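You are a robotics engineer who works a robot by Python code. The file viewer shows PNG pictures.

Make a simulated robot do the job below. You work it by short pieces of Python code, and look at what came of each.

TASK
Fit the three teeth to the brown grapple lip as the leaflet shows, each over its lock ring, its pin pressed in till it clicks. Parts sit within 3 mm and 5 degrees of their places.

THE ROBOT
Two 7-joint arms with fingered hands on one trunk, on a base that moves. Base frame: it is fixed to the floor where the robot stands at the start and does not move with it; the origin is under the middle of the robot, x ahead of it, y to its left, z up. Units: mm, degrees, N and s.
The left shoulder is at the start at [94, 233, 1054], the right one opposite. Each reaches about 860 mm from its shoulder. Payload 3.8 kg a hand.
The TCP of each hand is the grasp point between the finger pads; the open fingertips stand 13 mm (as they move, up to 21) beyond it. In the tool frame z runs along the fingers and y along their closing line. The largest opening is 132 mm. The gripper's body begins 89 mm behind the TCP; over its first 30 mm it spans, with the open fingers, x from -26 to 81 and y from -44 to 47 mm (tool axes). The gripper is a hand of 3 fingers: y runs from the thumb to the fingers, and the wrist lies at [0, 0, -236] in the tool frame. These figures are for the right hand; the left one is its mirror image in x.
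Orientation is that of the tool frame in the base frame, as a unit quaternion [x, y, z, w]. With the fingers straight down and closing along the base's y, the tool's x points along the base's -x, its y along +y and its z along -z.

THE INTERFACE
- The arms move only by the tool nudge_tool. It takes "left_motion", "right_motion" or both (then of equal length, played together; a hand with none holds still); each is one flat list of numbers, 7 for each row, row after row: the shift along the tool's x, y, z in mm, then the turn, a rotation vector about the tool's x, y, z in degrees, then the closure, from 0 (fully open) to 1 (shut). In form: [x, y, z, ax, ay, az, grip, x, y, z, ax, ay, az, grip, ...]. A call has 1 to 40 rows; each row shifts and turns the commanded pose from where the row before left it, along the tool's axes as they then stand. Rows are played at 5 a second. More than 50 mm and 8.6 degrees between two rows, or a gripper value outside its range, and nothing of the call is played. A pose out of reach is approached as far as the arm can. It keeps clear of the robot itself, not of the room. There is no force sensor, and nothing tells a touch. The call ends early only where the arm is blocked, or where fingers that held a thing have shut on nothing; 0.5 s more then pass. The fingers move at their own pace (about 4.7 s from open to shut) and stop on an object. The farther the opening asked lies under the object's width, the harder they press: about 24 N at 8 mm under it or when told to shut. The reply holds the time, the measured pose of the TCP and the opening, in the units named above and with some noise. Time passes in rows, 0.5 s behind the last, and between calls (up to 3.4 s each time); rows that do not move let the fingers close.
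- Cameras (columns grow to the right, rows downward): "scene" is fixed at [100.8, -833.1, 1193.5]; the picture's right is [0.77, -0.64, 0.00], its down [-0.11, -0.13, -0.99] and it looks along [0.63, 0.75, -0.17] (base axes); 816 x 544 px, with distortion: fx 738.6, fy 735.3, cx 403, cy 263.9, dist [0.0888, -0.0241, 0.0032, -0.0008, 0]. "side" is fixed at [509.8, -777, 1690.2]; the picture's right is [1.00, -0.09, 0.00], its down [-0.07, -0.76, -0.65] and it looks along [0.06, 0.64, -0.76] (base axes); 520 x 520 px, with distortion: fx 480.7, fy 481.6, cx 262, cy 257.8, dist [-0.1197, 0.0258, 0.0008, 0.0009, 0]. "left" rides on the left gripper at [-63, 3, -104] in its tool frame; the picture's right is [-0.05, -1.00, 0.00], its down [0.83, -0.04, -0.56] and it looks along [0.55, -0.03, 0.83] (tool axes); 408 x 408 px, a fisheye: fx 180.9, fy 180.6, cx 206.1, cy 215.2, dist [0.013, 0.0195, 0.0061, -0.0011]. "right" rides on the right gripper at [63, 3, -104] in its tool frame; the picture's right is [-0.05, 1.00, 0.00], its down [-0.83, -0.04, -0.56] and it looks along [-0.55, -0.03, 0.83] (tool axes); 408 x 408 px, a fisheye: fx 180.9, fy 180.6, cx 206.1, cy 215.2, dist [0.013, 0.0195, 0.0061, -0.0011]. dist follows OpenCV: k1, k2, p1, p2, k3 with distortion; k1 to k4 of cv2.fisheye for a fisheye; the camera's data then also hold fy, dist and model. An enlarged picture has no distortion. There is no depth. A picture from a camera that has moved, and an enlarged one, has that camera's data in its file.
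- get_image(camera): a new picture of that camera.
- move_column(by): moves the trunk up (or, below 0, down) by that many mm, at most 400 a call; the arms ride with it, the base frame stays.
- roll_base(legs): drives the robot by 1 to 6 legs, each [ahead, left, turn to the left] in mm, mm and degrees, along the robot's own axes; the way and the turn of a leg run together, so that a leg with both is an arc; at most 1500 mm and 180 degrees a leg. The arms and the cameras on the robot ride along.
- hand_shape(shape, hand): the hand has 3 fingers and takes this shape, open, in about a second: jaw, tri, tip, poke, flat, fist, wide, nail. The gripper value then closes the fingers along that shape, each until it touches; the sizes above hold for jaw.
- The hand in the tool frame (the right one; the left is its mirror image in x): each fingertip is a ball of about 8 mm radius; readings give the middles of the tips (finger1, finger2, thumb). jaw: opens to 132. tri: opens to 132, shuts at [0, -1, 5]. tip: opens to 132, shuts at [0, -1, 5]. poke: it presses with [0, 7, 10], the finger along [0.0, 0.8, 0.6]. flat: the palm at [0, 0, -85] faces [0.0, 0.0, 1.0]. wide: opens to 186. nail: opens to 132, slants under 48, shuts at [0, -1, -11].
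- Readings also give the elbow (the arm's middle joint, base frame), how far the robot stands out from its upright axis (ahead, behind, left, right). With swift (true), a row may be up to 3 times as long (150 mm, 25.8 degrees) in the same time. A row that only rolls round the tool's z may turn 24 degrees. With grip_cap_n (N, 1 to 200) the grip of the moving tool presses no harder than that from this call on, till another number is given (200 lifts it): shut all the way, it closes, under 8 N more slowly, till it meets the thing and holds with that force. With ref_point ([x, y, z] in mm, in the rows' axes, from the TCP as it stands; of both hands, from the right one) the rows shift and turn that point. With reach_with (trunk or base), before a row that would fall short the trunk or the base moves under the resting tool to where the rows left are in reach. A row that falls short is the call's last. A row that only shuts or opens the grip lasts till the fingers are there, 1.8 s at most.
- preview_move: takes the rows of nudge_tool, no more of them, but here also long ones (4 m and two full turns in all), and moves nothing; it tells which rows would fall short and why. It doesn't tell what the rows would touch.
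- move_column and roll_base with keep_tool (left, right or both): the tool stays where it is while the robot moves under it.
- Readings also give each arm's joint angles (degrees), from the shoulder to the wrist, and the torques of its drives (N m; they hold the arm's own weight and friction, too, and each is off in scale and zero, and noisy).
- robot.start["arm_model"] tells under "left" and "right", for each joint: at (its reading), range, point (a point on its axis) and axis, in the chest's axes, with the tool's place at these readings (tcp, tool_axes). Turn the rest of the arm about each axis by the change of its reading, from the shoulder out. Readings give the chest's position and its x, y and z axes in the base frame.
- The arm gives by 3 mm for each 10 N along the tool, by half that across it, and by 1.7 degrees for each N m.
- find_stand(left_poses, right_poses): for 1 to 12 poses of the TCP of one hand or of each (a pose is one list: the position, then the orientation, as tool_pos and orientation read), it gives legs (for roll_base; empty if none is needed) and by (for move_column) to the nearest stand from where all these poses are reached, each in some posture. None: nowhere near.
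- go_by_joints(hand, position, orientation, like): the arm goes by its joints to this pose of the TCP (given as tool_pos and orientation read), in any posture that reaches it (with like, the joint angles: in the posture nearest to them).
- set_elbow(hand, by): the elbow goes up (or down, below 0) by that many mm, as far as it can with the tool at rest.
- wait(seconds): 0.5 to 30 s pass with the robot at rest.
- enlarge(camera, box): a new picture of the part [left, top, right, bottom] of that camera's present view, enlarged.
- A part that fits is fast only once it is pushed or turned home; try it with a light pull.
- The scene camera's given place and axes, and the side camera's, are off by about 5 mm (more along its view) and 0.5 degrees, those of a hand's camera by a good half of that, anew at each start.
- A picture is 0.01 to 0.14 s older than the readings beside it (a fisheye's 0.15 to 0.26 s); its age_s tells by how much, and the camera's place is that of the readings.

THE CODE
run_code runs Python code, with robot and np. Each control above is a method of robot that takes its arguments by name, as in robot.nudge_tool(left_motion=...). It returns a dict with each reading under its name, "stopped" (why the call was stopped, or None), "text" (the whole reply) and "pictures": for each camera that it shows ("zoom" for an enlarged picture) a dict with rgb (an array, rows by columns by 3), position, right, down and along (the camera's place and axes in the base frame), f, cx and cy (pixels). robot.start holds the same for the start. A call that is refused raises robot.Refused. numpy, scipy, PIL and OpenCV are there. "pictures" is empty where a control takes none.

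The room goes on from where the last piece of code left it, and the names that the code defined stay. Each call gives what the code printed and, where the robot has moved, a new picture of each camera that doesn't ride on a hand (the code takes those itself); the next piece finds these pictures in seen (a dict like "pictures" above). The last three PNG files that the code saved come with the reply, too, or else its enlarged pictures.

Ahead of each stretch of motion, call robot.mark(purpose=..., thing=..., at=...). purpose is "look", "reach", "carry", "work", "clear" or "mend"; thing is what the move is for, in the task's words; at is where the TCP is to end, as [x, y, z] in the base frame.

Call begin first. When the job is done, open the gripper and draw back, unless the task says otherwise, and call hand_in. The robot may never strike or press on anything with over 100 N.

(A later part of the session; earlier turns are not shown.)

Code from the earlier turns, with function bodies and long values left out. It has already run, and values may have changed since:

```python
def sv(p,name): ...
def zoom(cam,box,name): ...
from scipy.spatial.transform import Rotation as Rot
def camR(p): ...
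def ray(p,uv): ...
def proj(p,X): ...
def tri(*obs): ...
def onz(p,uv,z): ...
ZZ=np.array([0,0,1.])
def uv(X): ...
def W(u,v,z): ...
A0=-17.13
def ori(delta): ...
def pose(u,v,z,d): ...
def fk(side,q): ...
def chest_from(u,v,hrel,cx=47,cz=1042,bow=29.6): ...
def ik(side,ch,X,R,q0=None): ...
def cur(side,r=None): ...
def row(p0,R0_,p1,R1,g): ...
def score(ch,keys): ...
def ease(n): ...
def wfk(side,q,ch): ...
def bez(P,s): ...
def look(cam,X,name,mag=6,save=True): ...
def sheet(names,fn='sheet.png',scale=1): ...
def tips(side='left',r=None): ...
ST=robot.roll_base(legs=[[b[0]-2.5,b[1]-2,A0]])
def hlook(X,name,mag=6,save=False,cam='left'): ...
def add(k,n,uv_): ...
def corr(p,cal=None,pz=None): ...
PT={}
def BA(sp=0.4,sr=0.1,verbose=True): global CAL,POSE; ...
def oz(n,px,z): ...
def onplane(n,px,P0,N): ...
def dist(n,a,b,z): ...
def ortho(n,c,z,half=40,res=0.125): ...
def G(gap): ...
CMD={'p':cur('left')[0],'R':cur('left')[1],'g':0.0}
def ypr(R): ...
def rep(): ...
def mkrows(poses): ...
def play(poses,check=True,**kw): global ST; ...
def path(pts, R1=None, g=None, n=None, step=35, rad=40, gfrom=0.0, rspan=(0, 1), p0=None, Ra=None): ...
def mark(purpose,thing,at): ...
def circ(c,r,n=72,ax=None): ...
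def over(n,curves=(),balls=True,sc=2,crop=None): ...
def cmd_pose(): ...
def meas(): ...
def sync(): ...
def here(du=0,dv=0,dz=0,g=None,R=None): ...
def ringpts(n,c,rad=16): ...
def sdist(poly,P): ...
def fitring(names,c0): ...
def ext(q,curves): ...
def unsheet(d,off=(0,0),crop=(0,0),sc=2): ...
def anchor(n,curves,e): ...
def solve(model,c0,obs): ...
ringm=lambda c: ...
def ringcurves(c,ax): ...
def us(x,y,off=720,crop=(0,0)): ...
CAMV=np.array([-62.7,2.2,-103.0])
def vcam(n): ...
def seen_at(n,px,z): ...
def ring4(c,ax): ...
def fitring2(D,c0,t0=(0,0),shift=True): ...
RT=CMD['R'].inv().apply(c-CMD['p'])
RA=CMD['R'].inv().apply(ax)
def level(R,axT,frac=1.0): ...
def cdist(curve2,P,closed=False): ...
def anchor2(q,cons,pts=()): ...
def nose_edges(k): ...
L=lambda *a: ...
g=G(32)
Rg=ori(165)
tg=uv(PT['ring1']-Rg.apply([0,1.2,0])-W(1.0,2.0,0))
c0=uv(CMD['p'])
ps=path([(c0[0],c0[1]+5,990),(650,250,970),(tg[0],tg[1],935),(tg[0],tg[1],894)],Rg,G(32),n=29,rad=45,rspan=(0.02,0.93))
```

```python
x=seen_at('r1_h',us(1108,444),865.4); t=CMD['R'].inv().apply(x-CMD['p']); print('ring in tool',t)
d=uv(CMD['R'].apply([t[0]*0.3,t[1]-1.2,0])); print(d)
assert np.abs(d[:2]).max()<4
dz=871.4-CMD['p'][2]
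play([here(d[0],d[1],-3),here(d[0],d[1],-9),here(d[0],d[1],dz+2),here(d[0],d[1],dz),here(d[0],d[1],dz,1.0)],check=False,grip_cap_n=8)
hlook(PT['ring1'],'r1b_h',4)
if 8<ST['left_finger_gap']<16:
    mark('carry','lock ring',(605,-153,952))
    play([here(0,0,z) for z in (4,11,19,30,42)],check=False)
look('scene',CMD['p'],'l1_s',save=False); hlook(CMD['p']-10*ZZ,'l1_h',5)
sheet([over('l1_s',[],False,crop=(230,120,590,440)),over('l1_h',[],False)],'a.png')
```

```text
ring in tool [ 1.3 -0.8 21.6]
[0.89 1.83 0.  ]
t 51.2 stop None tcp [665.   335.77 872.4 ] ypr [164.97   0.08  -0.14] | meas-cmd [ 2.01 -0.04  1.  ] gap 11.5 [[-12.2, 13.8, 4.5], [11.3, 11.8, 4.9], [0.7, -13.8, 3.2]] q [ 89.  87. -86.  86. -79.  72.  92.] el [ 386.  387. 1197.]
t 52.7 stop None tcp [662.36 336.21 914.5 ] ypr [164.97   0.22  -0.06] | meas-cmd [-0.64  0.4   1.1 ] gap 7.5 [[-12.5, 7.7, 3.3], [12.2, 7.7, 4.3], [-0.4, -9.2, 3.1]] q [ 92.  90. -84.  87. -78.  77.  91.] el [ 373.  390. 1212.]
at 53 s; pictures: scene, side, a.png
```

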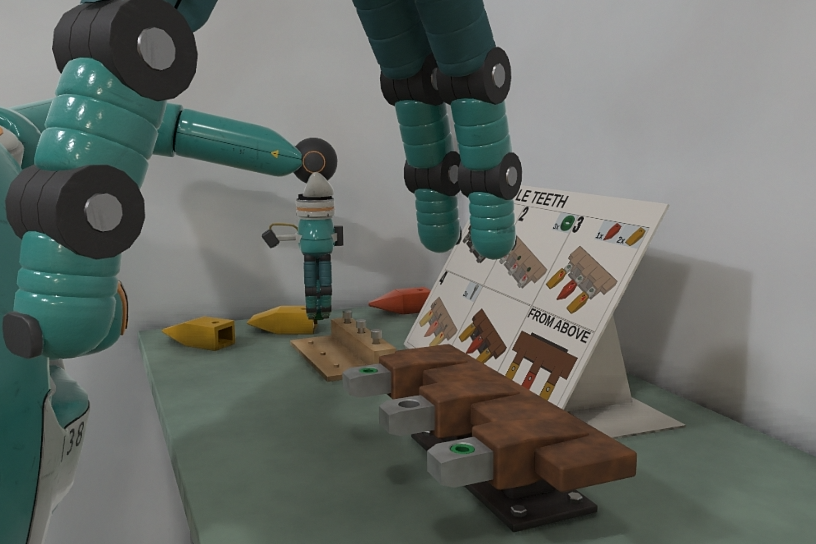

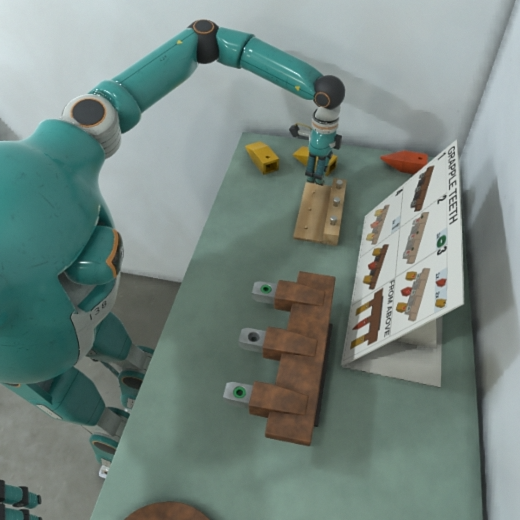

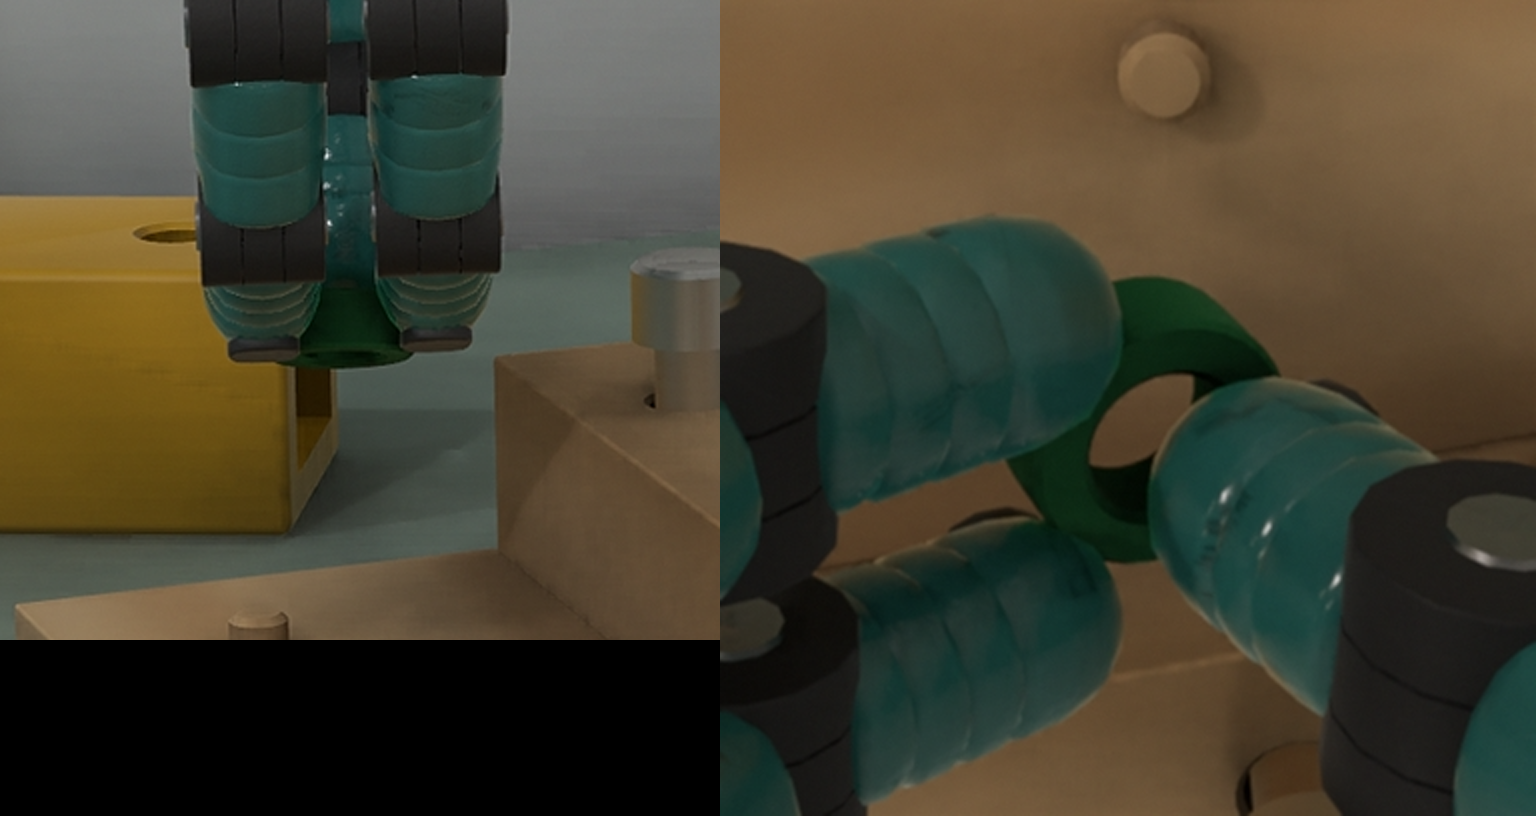

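```python
Ho=L((1120,281),(1150,276),(1180,281),(1210,298),(1245,333),(1277,370),(1008,460),(1022,492),(1045,519),(1100,556),(1130,562),(1160,559))
Hi=L((1088,452),(1096,420),(1116,393),(1146,377),(1178,372),(1102,469),(1127,466),(1148,456),(1194,385))
So=[us(*x,0,(230,120)) for x in [(280,364),(320,368),(360,368),(395,363),(412,354)]]
qh=vcam('l1_h'); a0=uv(CMD['R'].apply(RA))
c,ax=fitring2([(qh,Ho,Hi),(corr('l1_s'),So,[])],CMD['p']+CMD['R'].apply(RT),(-a0[1]*57,a0[0]*57))
RT=CMD['R'].inv().apply(c-CMD['p']); RA=CMD['R'].inv().apply(ax); print(RT,RA)
Rn=level(ori(152),RA,0.75); print(ypr(Rn))
OFF=W(0.3,1.0,0.3)
tg=uv(PT['n2']+9.5*ZZ-Rn.apply(RT)-OFF); print(tg)
ch=(np.array(ST['chest position']),np.array(ST['chest axes']).T); print(ik('left',ch,W(*tg),Rn,[108,42,-76,102,-82,95,150]))
assert -0.45<RA[1]<-0.2 and abs(RA[0])<0.15
play(path([(650,300,975),(tg[0],tg[1],992),tg],Rn,step=26,rad=50))
look('scene',PT['n2']+10*ZZ,'p2_s',save=False); hlook(PT['n2']+5*ZZ,'p2_h',5)
sheet([over('p2_s',[circ(PT['n2'],11.25)],False,crop=(230,110,590,430)),over('p2_h',[],False)],'a.png')
```

```text
ring [663.46 337.51 901.85] rot about u,v [-20.73   1.22] rms 0.2888379868918433
[ 0.01 -1.77 11.55] [-0.07 -0.35 -0.94]
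[152.42  -3.1  -15.27]
[ 603.26 -158.02  956.35]
(array([ 131.44,   24.22, -102.79,   88.32,  -68.18,   80.1 ,  145.19]), np.float64(0.003285679312823647), array([ 509.48, -103.61, 1292.83]))
t 57.5 stop None tcp [ 602.39 -157.77  954.8 ] ypr [152.31  -3.24 -15.35] | meas-cmd [-0.87  0.25 -1.55] gap 7.5 [[-12.5, 7.7, 3.3], [12.2, 7.7, 4.3], [-0.4, -9.2, 3.1]] q [118.  25. -85.  88. -83.  95. 149.] el [ 542.   73. 1229.]
at 57 s; pictures: scene, side, a.png
```

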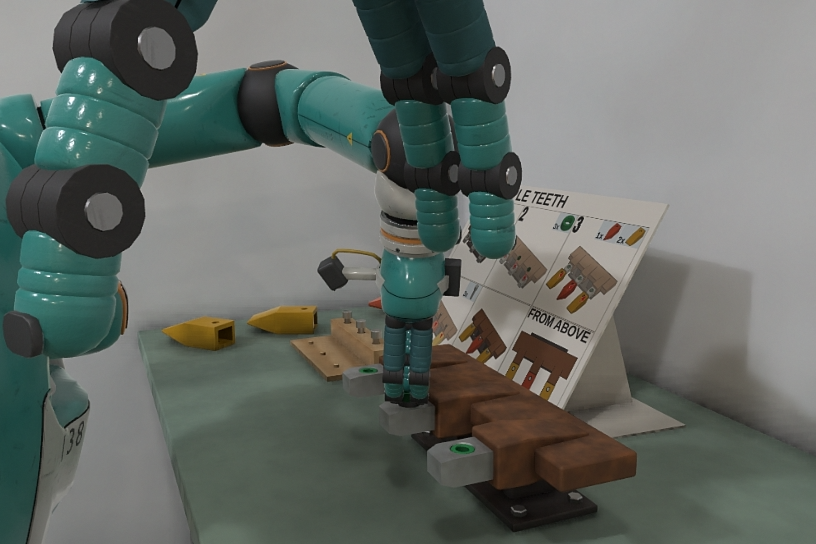

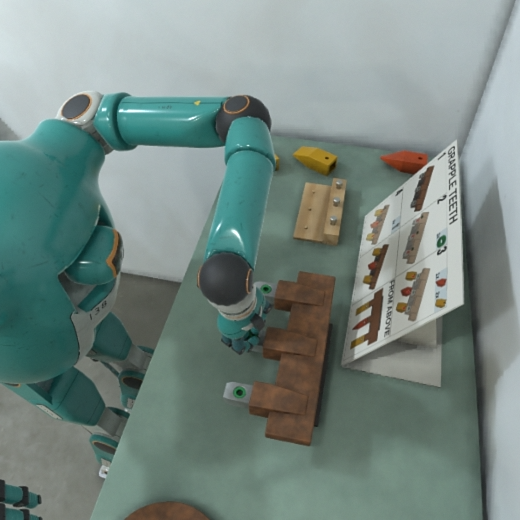

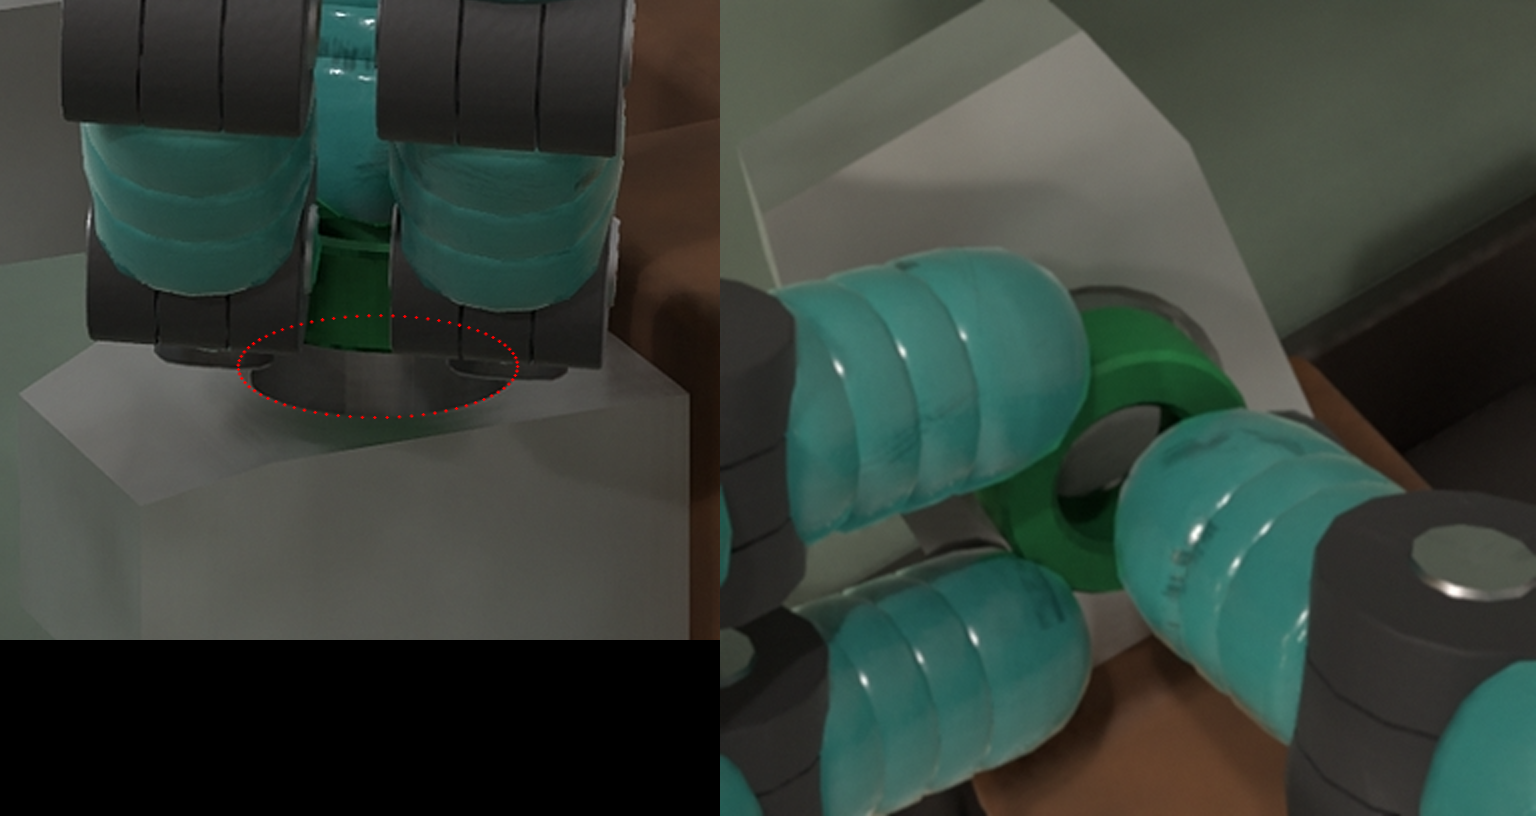

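```python
eL,eR,eC=nose_edges('n2'); n=PT['n2']
qh=anchor2(vcam('p2_h'),[(eL,L((1250,280),(1308,408))),(eR,L((904,520),(921,551))),(eC,L((1075,289),(1110,285),(1150,292),(1190,318),(1215,352)))],[(n+W(-26.1,13.1,-2.8),us(1081,31)),(n+W(-26.1,-13.1,-2.8),us(764,214)),(n+W(-16,16,0),us(1189,143))])
Ho=L((1090,311),(1120,307),(1150,314),(1180,334),(1210,363),(1238,392),(977,496),(992,528),(1012,554),(1068,588),(1095,593),(1122,591))
Hi=L((1058,484),(1066,452),(1086,425),(1114,408),(1146,403),(1072,498),(1097,494),(1118,483),(1161,415))
So=[us(*x,0,(230,110)) for x in [(310,345),(350,351),(385,352)]]
c,ax=fitring2([(qh,Ho,Hi),(corr('p2_s'),So,[])],PT['n2']+9*ZZ,(-4,2)); print(uv(c-PT['n2']))
print('by in-hand pose',uv(qh['position']+CMD['R'].apply(RT-CAMV)-n))
sheet([over('p2_s',ring4(c,ax)[:2],False,crop=(230,110,590,430))],'a.png')
```

```text
cam shift [-1.62  1.23  0.49] res [ 0.12 -0.04 -0.19 -1.5  -0.49  0.28  0.72 -0.14 -0.34  1.14 -0.7  -1.67  0.87 -0.7   0.35]
ring [ 603.56 -152.46  944.73] rot about u,v [-4.13  1.93] rms 0.17379409898131845
[-1.68  0.09  8.23]
by in-hand pose [-1.92  0.23  9.69]
at 57 s; pictures: a.png
```

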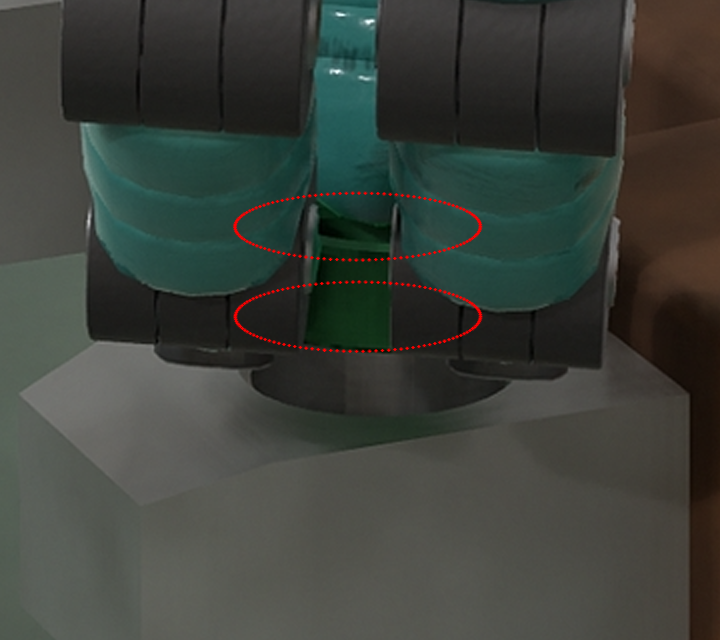

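```python
play([here(1.3,-0.1,-1.5),here(1.6,-0.1,-3.2),here(1.6,-0.1,-4.8)],check=False)
look('scene',PT['n2']+10*ZZ,'p2b_s',save=False); hlook(PT['n2']+5*ZZ,'p2b_h',5)
sheet([over('p2b_s',[circ(PT['n2'],11.25)],False,crop=(230,110,590,430)),over('p2b_h',[],False)],'a.png')
```

```text
t 58.2 stop None tcp [ 605.86 -158.17  951.3 ] ypr [152.31  -3.24 -15.35] | meas-cmd [ 1.   -0.04 -0.25] gap 7.5 [[-12.5, 7.7, 3.3], [12.2, 7.7, 4.3], [-0.4, -9.2, 3.1]] q [117.  25. -85.  88. -83.  95. 149.] el [ 542.   76. 1224.]
at 58 s; pictures: scene, side, a.png
```

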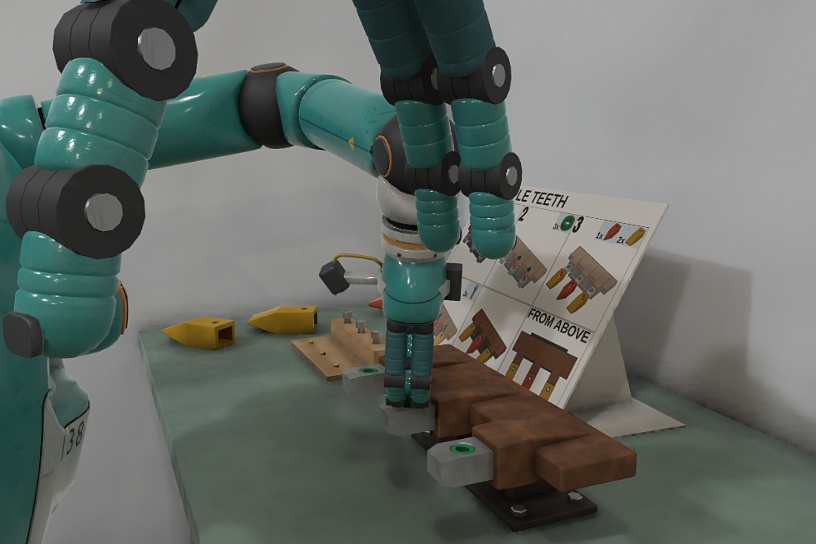

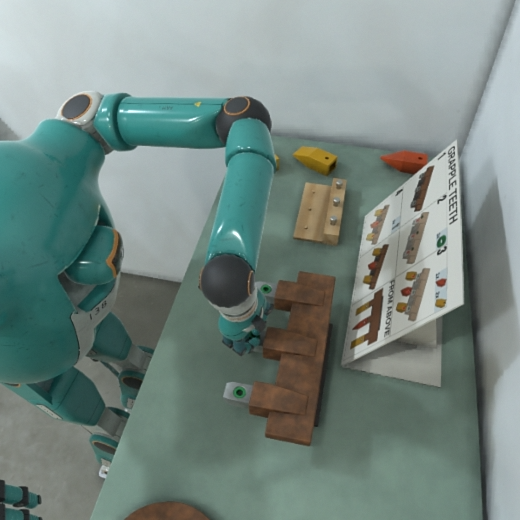

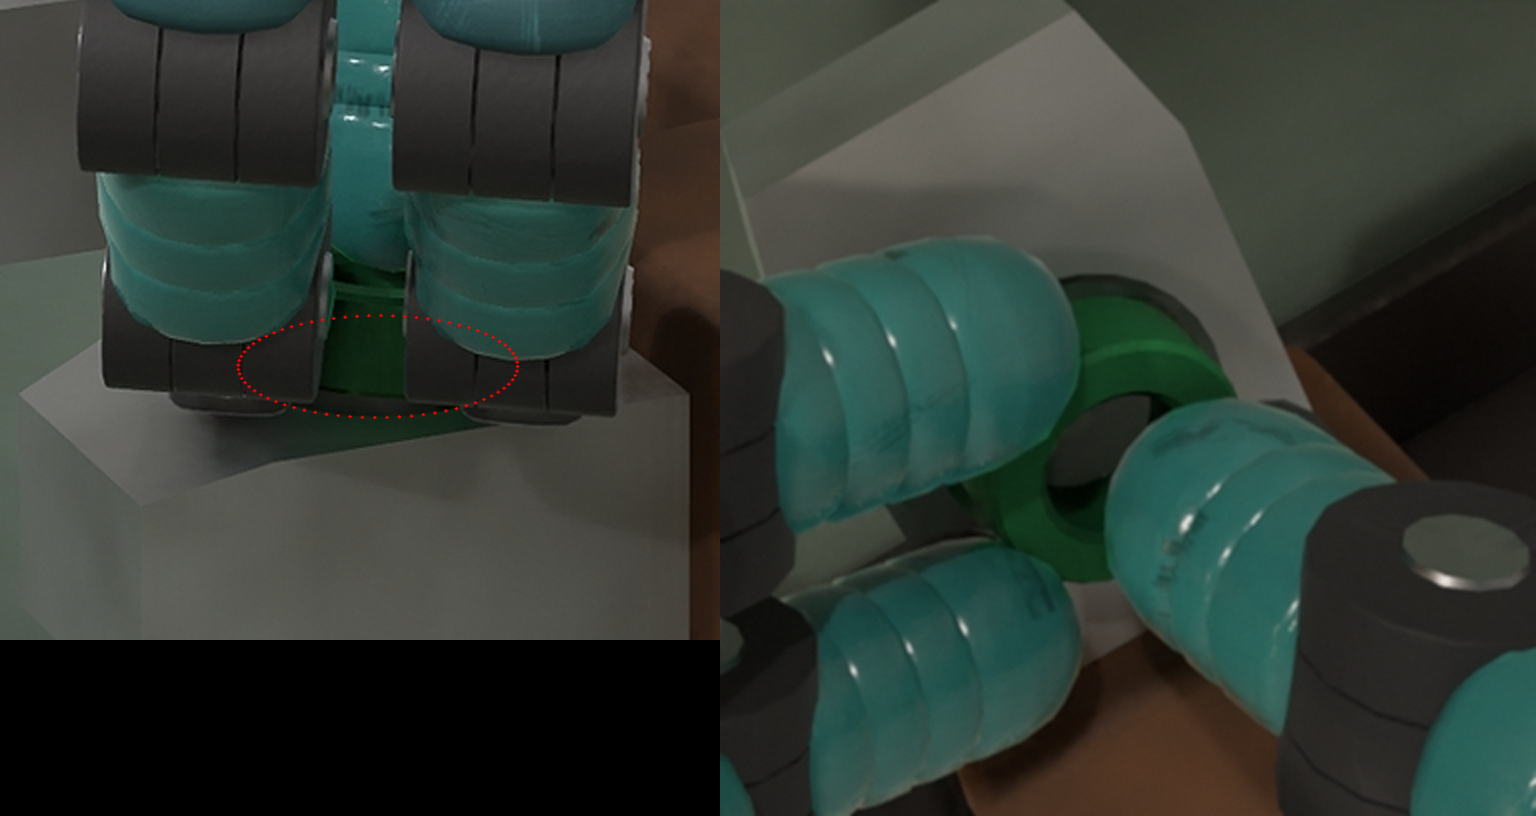

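```python
qh=anchor2(vcam('p2b_h'),[(eL,L((1247,265),(1306,398))),(eR,L((887,508),(904,540))),(eC,L((1065,278),(1100,274),(1145,282),(1185,309),(1212,345)))],[(n+W(-26.1,13.1,-2.8),us(1074,11)),(n+W(-26.1,-13.1,-2.8),us(747,199)),(n+W(-16,16,0),us(1184,126))])
Ho2=[(x-5.5,y-5.2) for x,y in Ho]; Hi2=[(x-5.5,y-5.2) for x,y in Hi]
So=[us(*x,0,(230,110)) for x in [(325,391),(365,396),(400,398)]]
c,ax=fitring2([(qh,Ho2,Hi2),(corr('p2b_s'),So,[])],PT['n2']+4*ZZ,(-4,2)); e=uv(c-PT['n2']); print(e)
assert np.abs(e[:2]).max()<0.9
mark('clear','lock ring',uv(CMD['p']+6*ZZ))
g=G(32); a,b=-e[0],-e[1]
play([here(a,b,-0.8),here(a,b,-1.0),here(a,b,-1.1,g),here(a,b,-0.5,g),here(a,b,2,g),here(a,b,6,g)],check=False)
look('scene',PT['n2']+10*ZZ,'p2c_s',save=False); hlook(PT['n2']+5*ZZ,'p2c_h',5)
sheet([over('p2c_s',[],False,crop=(230,110,590,430)),over('p2c_h',[],False)],'a.png')
```

```text
cam shift [-1.71  1.4   1.74] res [ 0.58 -0.02  0.08 -1.55 -0.53 -0.04  0.18 -0.96 -0.57  0.9  -0.65 -2.09  1.54 -0.3   0.79]
ring [ 605.46 -152.47  940.66] rot about u,v [-4.01  1.61] rms 0.16768595706378767
[0.21 0.09 4.16]
t 60.5 stop None tcp [ 603.98 -157.49  959.  ] ypr [152.19  -3.21 -15.23] | meas-cmd [-0.67  0.72  1.45] gap 33.8 [[-11.9, 28.1, 5.7], [11.8, 24.0, 4.2], [0.3, -24.8, 3.9]] q [118.  25. -85.  88. -82.  95. 149.] el [ 542.   74. 1227.]
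at 60 s; pictures: scene, side, a.png
```

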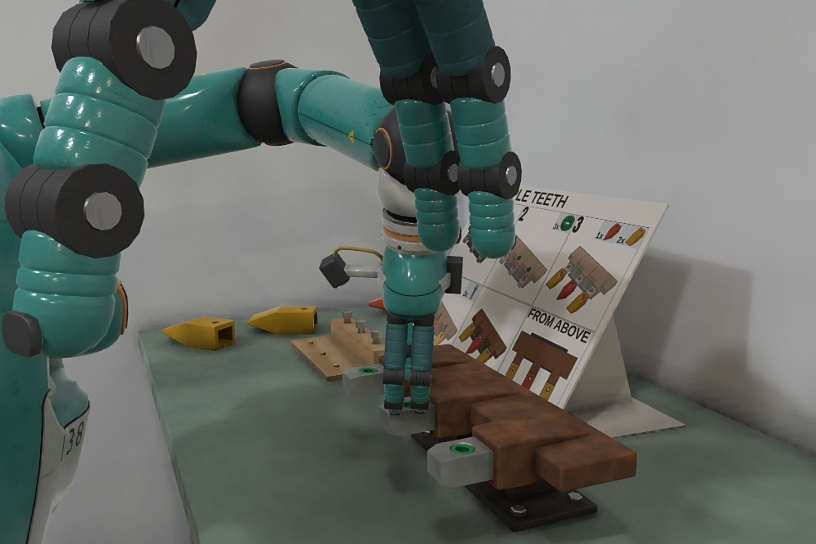

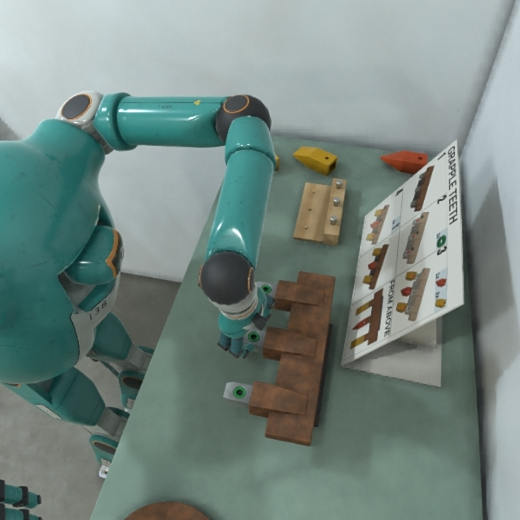

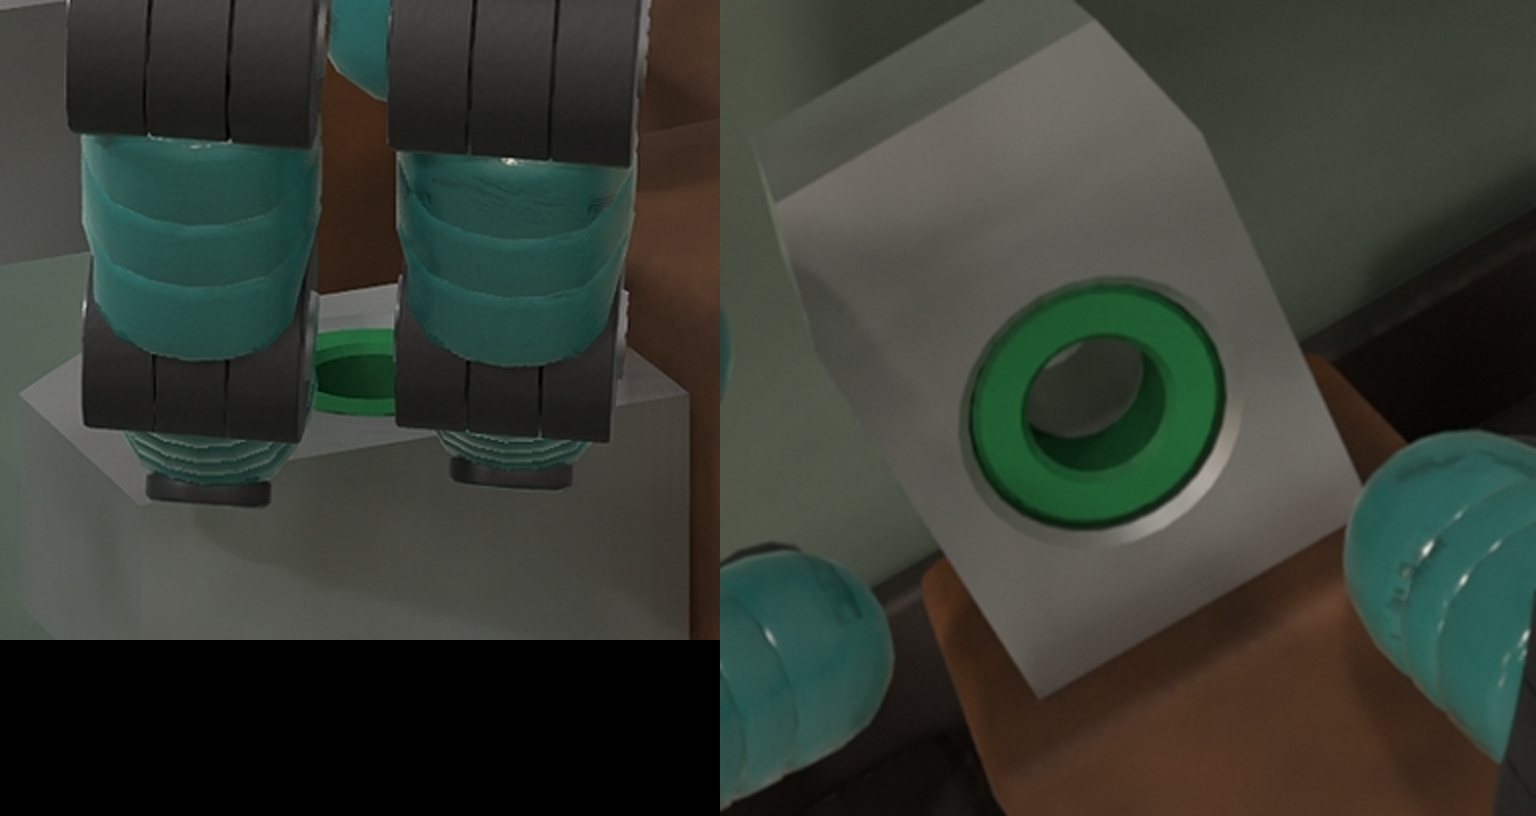

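```python
def TR(d): return Rot.from_euler('z',A0+d,degrees=True)   # tooth axes: x toward the socket, z up
def tooth_lines(o,Rt,red=False,sock=True):
    # o: centre of the pin hole on the top face
    def seg(a,b,n=14): return o+Rt.apply(np.linspace(a,b,n))
    Ls=[]; w=23.7
    for y in (w,-w):
        Ls+=[seg((20,y,0),(-43,y,0)),seg((20,y,-40),(-43,y,-40)),seg((20,y,0),(20,y,-40)),seg((-43,y,0),(-43,y,-40))]
    Ls+=[seg((20,w,0),(20,-w,0)),seg((20,w,-40),(20,-w,-40)),seg((-43,w,0),(-43,-w,0))]
    if sock:
        for y in (16.5,-16.5): Ls.append(seg((20,y,-7.5),(20,y,-32.5)))
        for z in (-7.5,-32.5): Ls.append(seg((20,16.5,z),(20,-16.5,z)))
    return Ls+[circ(o,6,30,Rt.apply(ZZ))]
Rt=TR(-51); o=PT['yAhole']
for n,pxs in [('s_teeth',[(300,272.5),(367,250),(370.5,319),(303,342)]),('d_teeth',[(127.5,277),(182,259),(180,293),(128,311)])]:
    print([Rt.inv().apply(onplane(n,px,o+Rt.apply([20,0,0]),Rt.apply([1,0,0]))-o).round(1) for px in pxs])
cv=tooth_lines(PT['yAhole'],TR(-51))+tooth_lines(PT['yBhole'],TR(-25))
sheet([over('s_teeth',cv,False,crop=(20,130,800,390))],'a.png')
sheet([over('d_teeth',cv,False,crop=(10,130,500,350)),over('d_red',tooth_lines(PT['rhole'],TR(-2.5),sock=False),False,crop=(150,130,420,350))],'b.png')
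```

```text
[array([ 20. , -16.8,  -7.2]), array([20. , 16.4, -7.6]), array([ 20. ,  16.5, -31.7]), array([ 20. , -17.1, -30.9])]
[array([ 20. , -16.6,  -7.3]), array([20. , 17. , -7.2]), array([ 20. ,  16.3, -30.6]), array([ 20. , -16.2, -31.1])]
at 60 s; pictures: a.png, b.png
```

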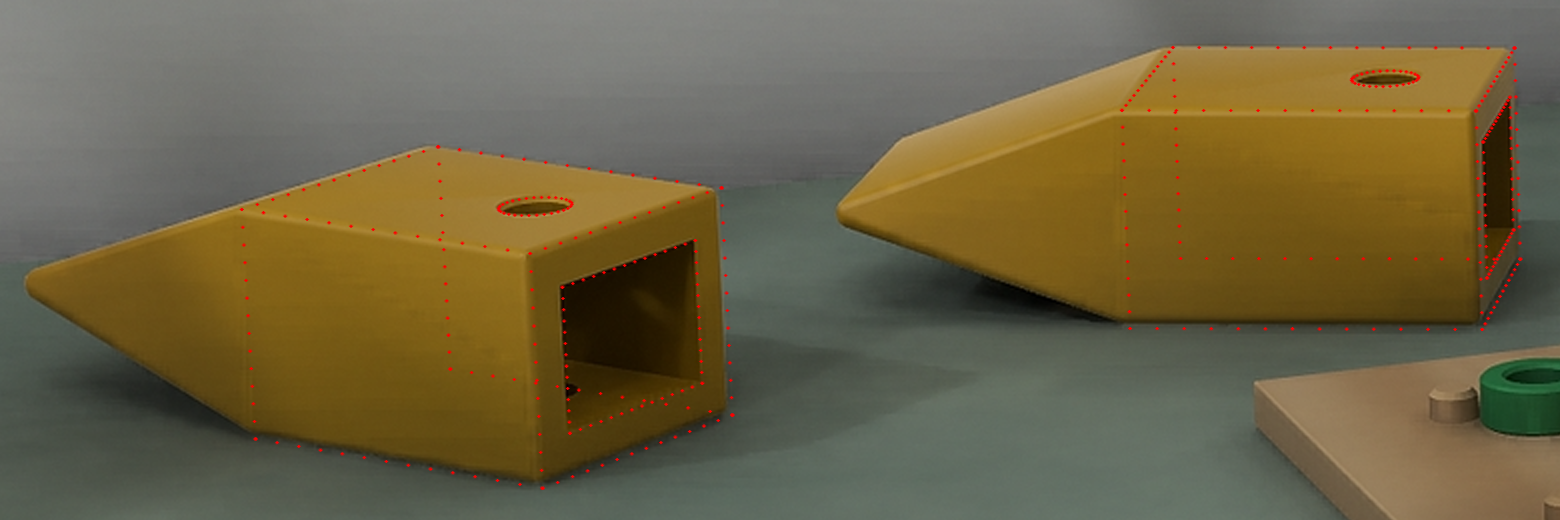

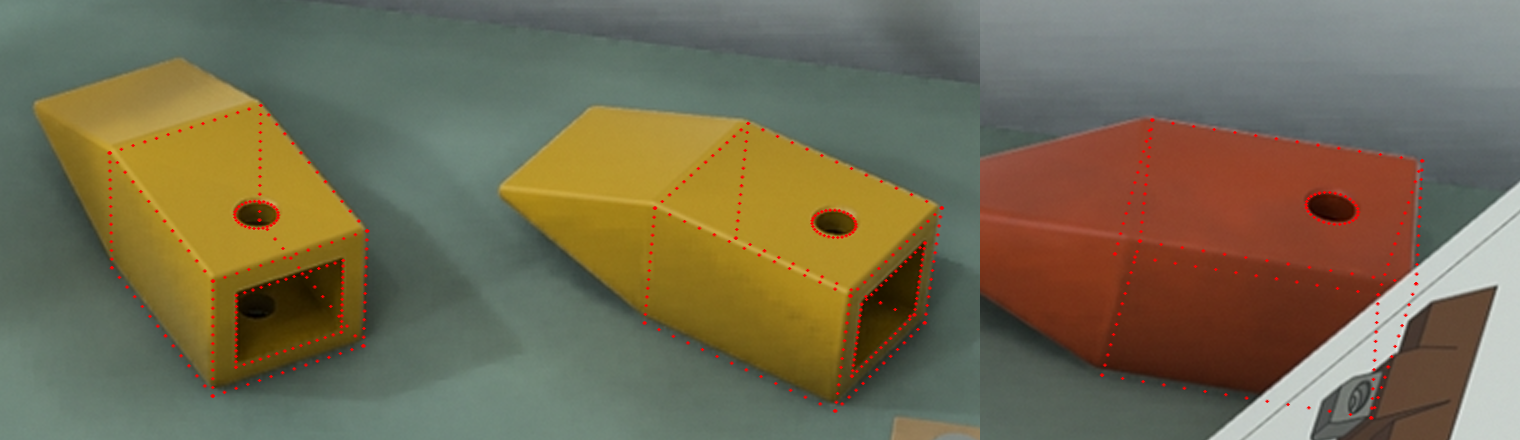

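```python
def tooth_lines(o,Rt,sock=True):
    def seg(a,b,n=14): return o+Rt.apply(np.linspace(a,b,n))
    Ls=[]; w=23.5; h=-39
    for y in (w,-w):
        Ls+=[seg((20,y,0),(-43,y,0)),seg((20,y,h),(-43,y,h)),seg((20,y,0),(20,y,h)),seg((-43,y,0),(-43,y,h))]
    Ls+=[seg((20,w,0),(20,-w,0)),seg((20,w,h),(20,-w,h)),seg((-43,w,0),(-43,-w,0))]
    if sock:
        for y in (16.5,-16.5): Ls.append(seg((20,y,-7),(20,y,-32)))
        for z in (-7,-32): Ls.append(seg((20,16.5,z),(20,-16.5,z)))
    return Ls+[circ(o,6,30,Rt.apply(ZZ))]
dB=-25; gB=uv(PT['yBhole']+TR(dB).apply([-29,0,-13])-W(1,1.5,0)); print(gB)
c0=uv(CMD['p']); print(np.degrees((CMD['R'].inv()*ori(dB)).as_rotvec()))
assert (CMD['R'].inv()*ori(dB)).as_rotvec()[2]>0
mark('reach','yellow tooth',gB)
play(path([(c0[0],c0[1],995),(gB[0],gB[1],975),(gB[0],gB[1],912)],ori(dB),G(70),n=29,rad=55,rspan=(0.03,0.95),gfrom=0.05),grip_cap_n=200)
hlook(PT['yBhole']+TR(dB).apply([-12,0,-5]),'tB_h',2.4); look('scene',W(*gB),'tB_s',save=False)
cv=tooth_lines(PT['yBhole'],TR(dB))
sheet([over('tB_s',[],False,crop=(100,60,700,460),sc=1.2),over('tB_h',cv,False)],'a.png')
```

```text
[642.44 461.36 876.45]
[  4.22  23.62 175.39]
t 66.8 stop None tcp [643.31 459.78 912.8 ] ypr [-24.81  -0.15  -0.07] | meas-cmd [ 0.87 -1.58  0.8 ] gap 68.6 [[-12.3, 43.6, 5.3], [11.5, 42.1, 4.8], [-0.9, -43.5, 4.1]] q [  85.   92.  -82.   68.  -73.   78. -121.] el [ 354.  400. 1203.]
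at 67 s; pictures: scene, side, a.png
```

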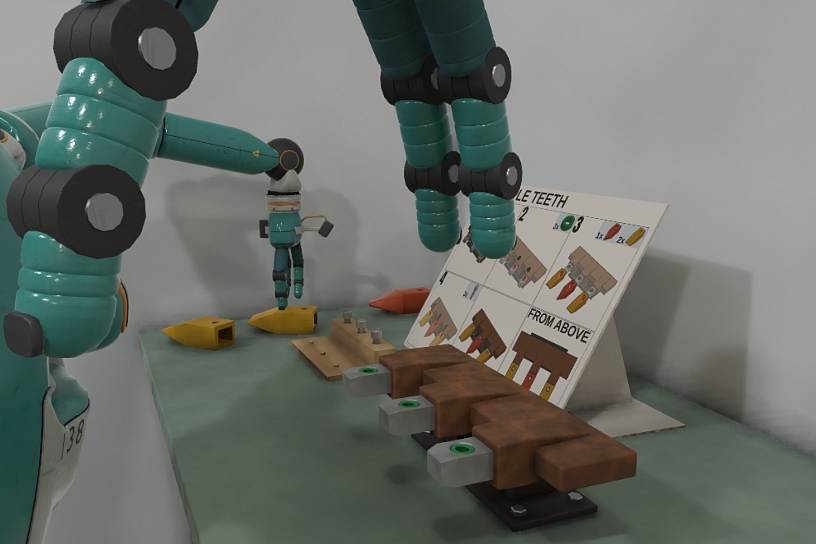

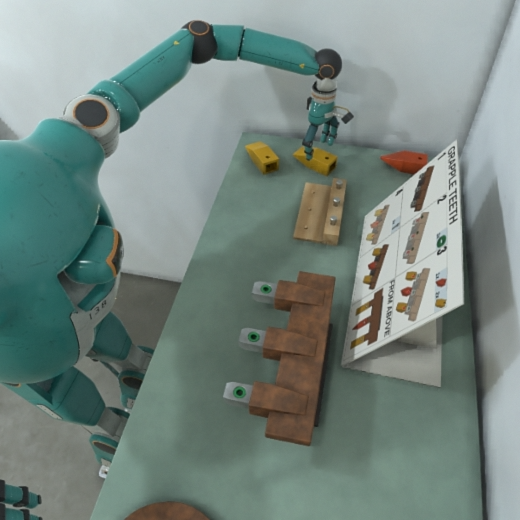

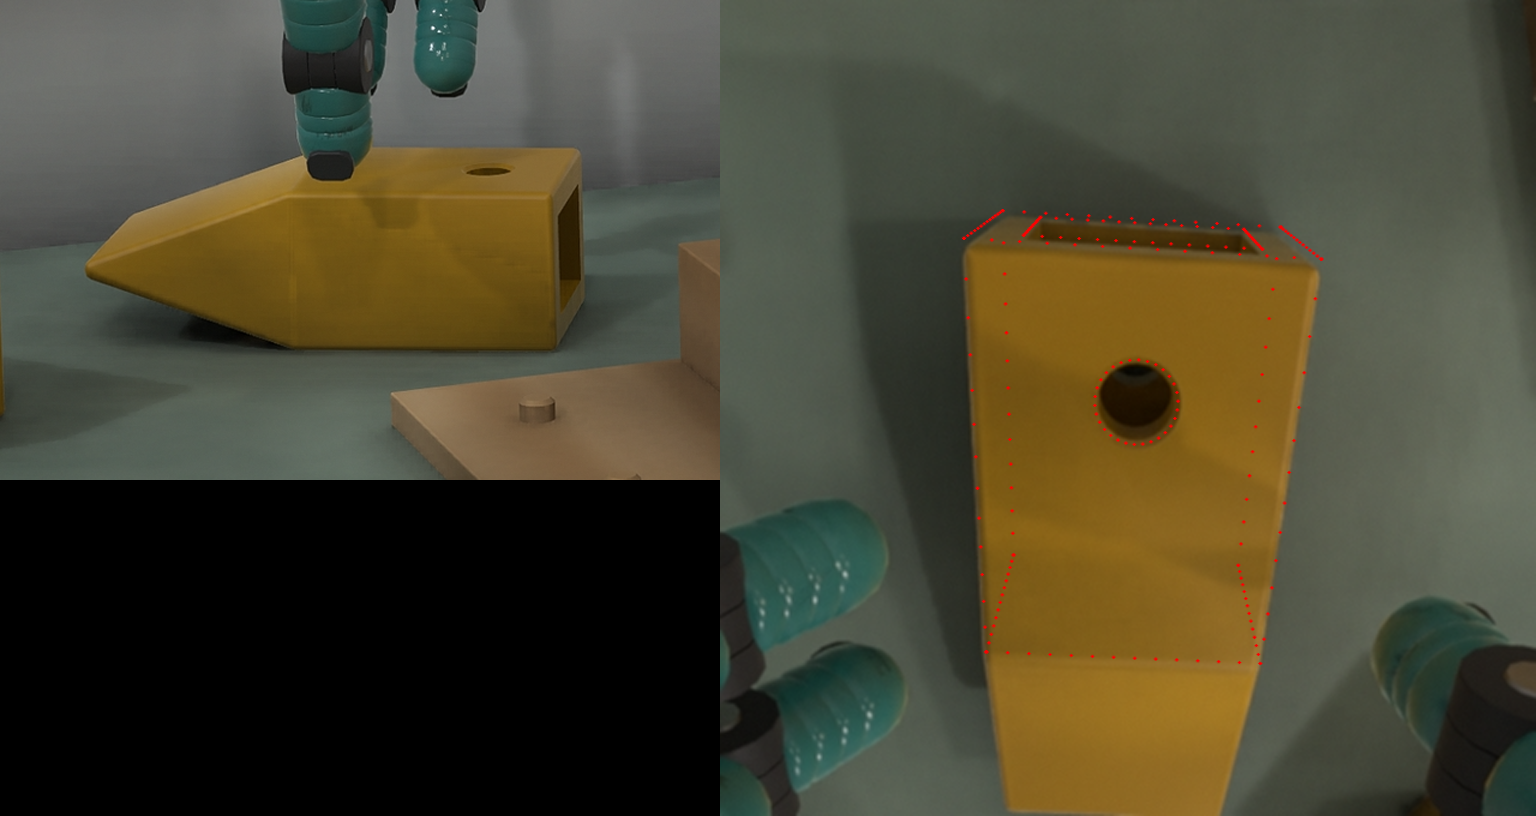

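```python
def grip_tooth(n,px,ztop,a=29):
    x=seen_at(n,px,ztop); t=CMD['R'].inv().apply(x-CMD['p']); print('hole in tool',t)
    d=uv(CMD['R'].apply([t[0]+a,t[1],0])); print(d); assert np.abs(d[:2]).max()<6
    dz=ztop-13-CMD['p'][2]
    play([here(d[0]*min(1,2*s),d[1]*min(1,2*s),dz*s) for s in ease(4)]+[here(d[0],d[1],dz,1.0)],check=False,grip_cap_n=200)
grip_tooth('tB_h',us(1138,401),889.4)
hlook(CMD['p']+CMD['R'].apply([-17,0,-8]),'tB2_h',2.0)
print(ST['left_joint torques'])
if 40<ST['left_finger_gap']<50:
    mark('carry','yellow tooth',(520,-43,931))
    play([here(0,0,z) for z in (3,10,20,30)],check=False); print(ST['left_joint torques'])
hlook(CMD['p']+CMD['R'].apply([-17,0,-8]),'tB3_h',2.0); look('scene',CMD['p'],'tB3_s',save=False)
sheet(['tB2_h','tB3_h',over('tB3_s',[],False,crop=(100,60,700,460),sc=1.2)],'a.png')
```

```text
hole in tool [-28.64   0.3   22.6 ]
[-0.2   0.43  0.  ]
t 69.6 stop None tcp [643.34 461.04 877.3 ] ypr [-24.81  -0.11   0.04] | meas-cmd [ 1.1  -0.74  0.9 ] gap 43.9 [[-12.0, 30.2, 5.5], [12.0, 31.4, 5.3], [-0.2, -28.7, 3.0]] q [  81.   91.  -83.   67.  -73.   73. -122.] el [ 358.  403. 1190.]
[9.72, 10.9, 5.46, -1.6, 0.1, -0.14, 0.06]
t 70.8 stop None tcp [642.47 461.51 906.2 ] ypr [-24.81  -0.25  -0.02] | meas-cmd [ 0.23 -0.28 -0.2 ] gap 43.4 [[-12.0, 30.2, 5.5], [12.3, 29.9, 5.0], [-0.4, -29.0, 4.0]] q [  86.   93.  -85.   68.  -72.   76. -122.] el [ 354.  398. 1206.]
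[13.5, 12.14, 8.15, -2.65, 0.03, -0.12, 0.03]
at 71 s; pictures: scene, side, a.png
```

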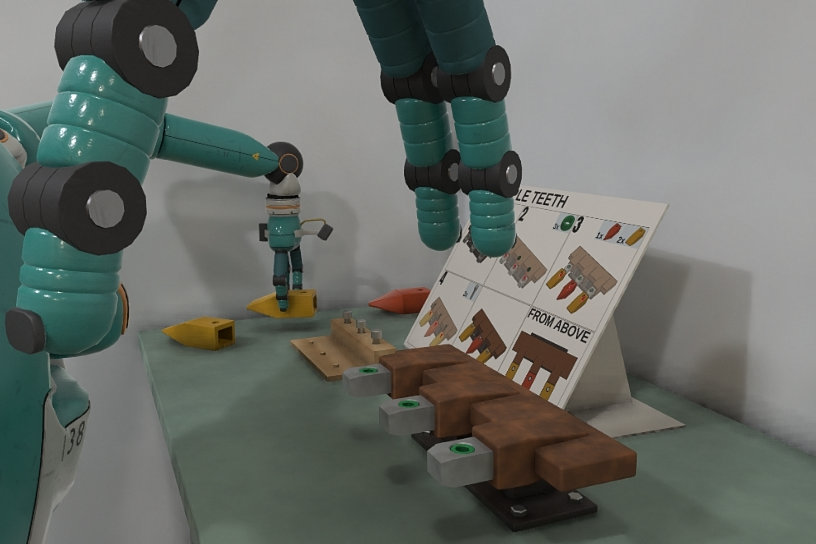

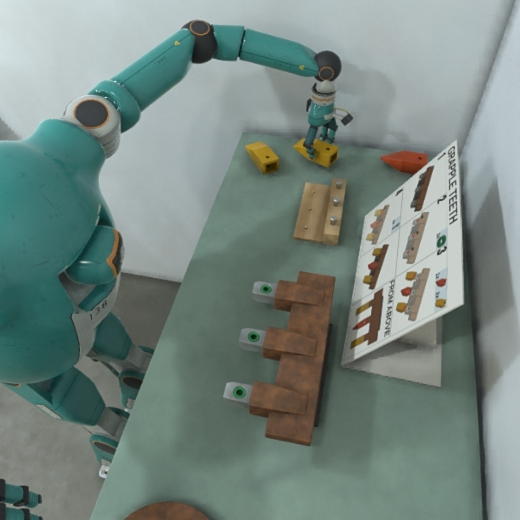

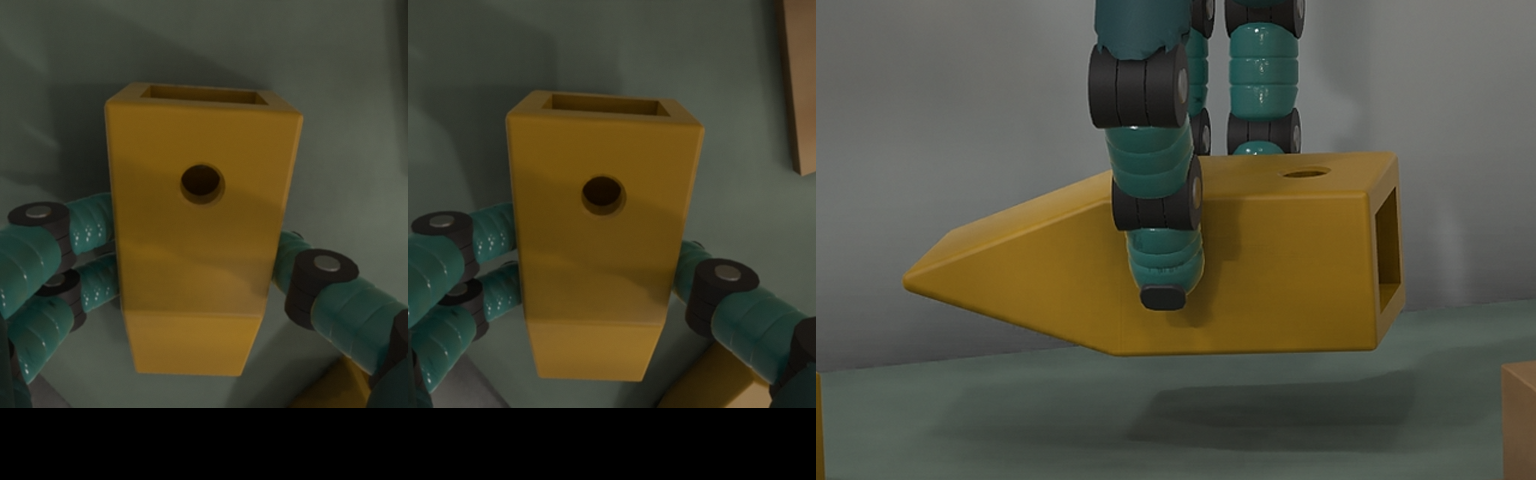

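```python
tg=(520.5,-44,931.5)
play(path([(630,440,955),(512,150,950),(512,-44,933),tg],ori(0),step=26,rad=50))
def tlook(tag,k):
    c=CMD['p']+CMD['R'].apply([-17,0,0])
    look('scene',c+W(-8,0,-5),tag+'_s',4.6 if k!='n3' else 4,save=False); look('side',c,tag+'_d',save=False); hlook(CMD['p']+CMD['R'].apply([-50,0,-8]),tag+'_h',1.6)
tlook('i1','n1')
sheet(['i1_s','i1_d'],'a.png'); sheet([over('i1_h',list(nose_edges('n1')),False)],'b.png')
```

```text
t 75.7 stop None tcp [521.6  -44.34 929.7 ] ypr [-0.36  0.34 -0.05] | meas-cmd [ 1.1  -0.34 -1.8 ] gap 43.6 [[-12.0, 30.2, 5.5], [12.3, 29.9, 5.0], [-0.4, -29.0, 4.0]] q [106.  56. -80. 126. -85.  81.   3.] el [ 512.  252. 1209.]
at 76 s; pictures: scene, side, a.png, b.png
```

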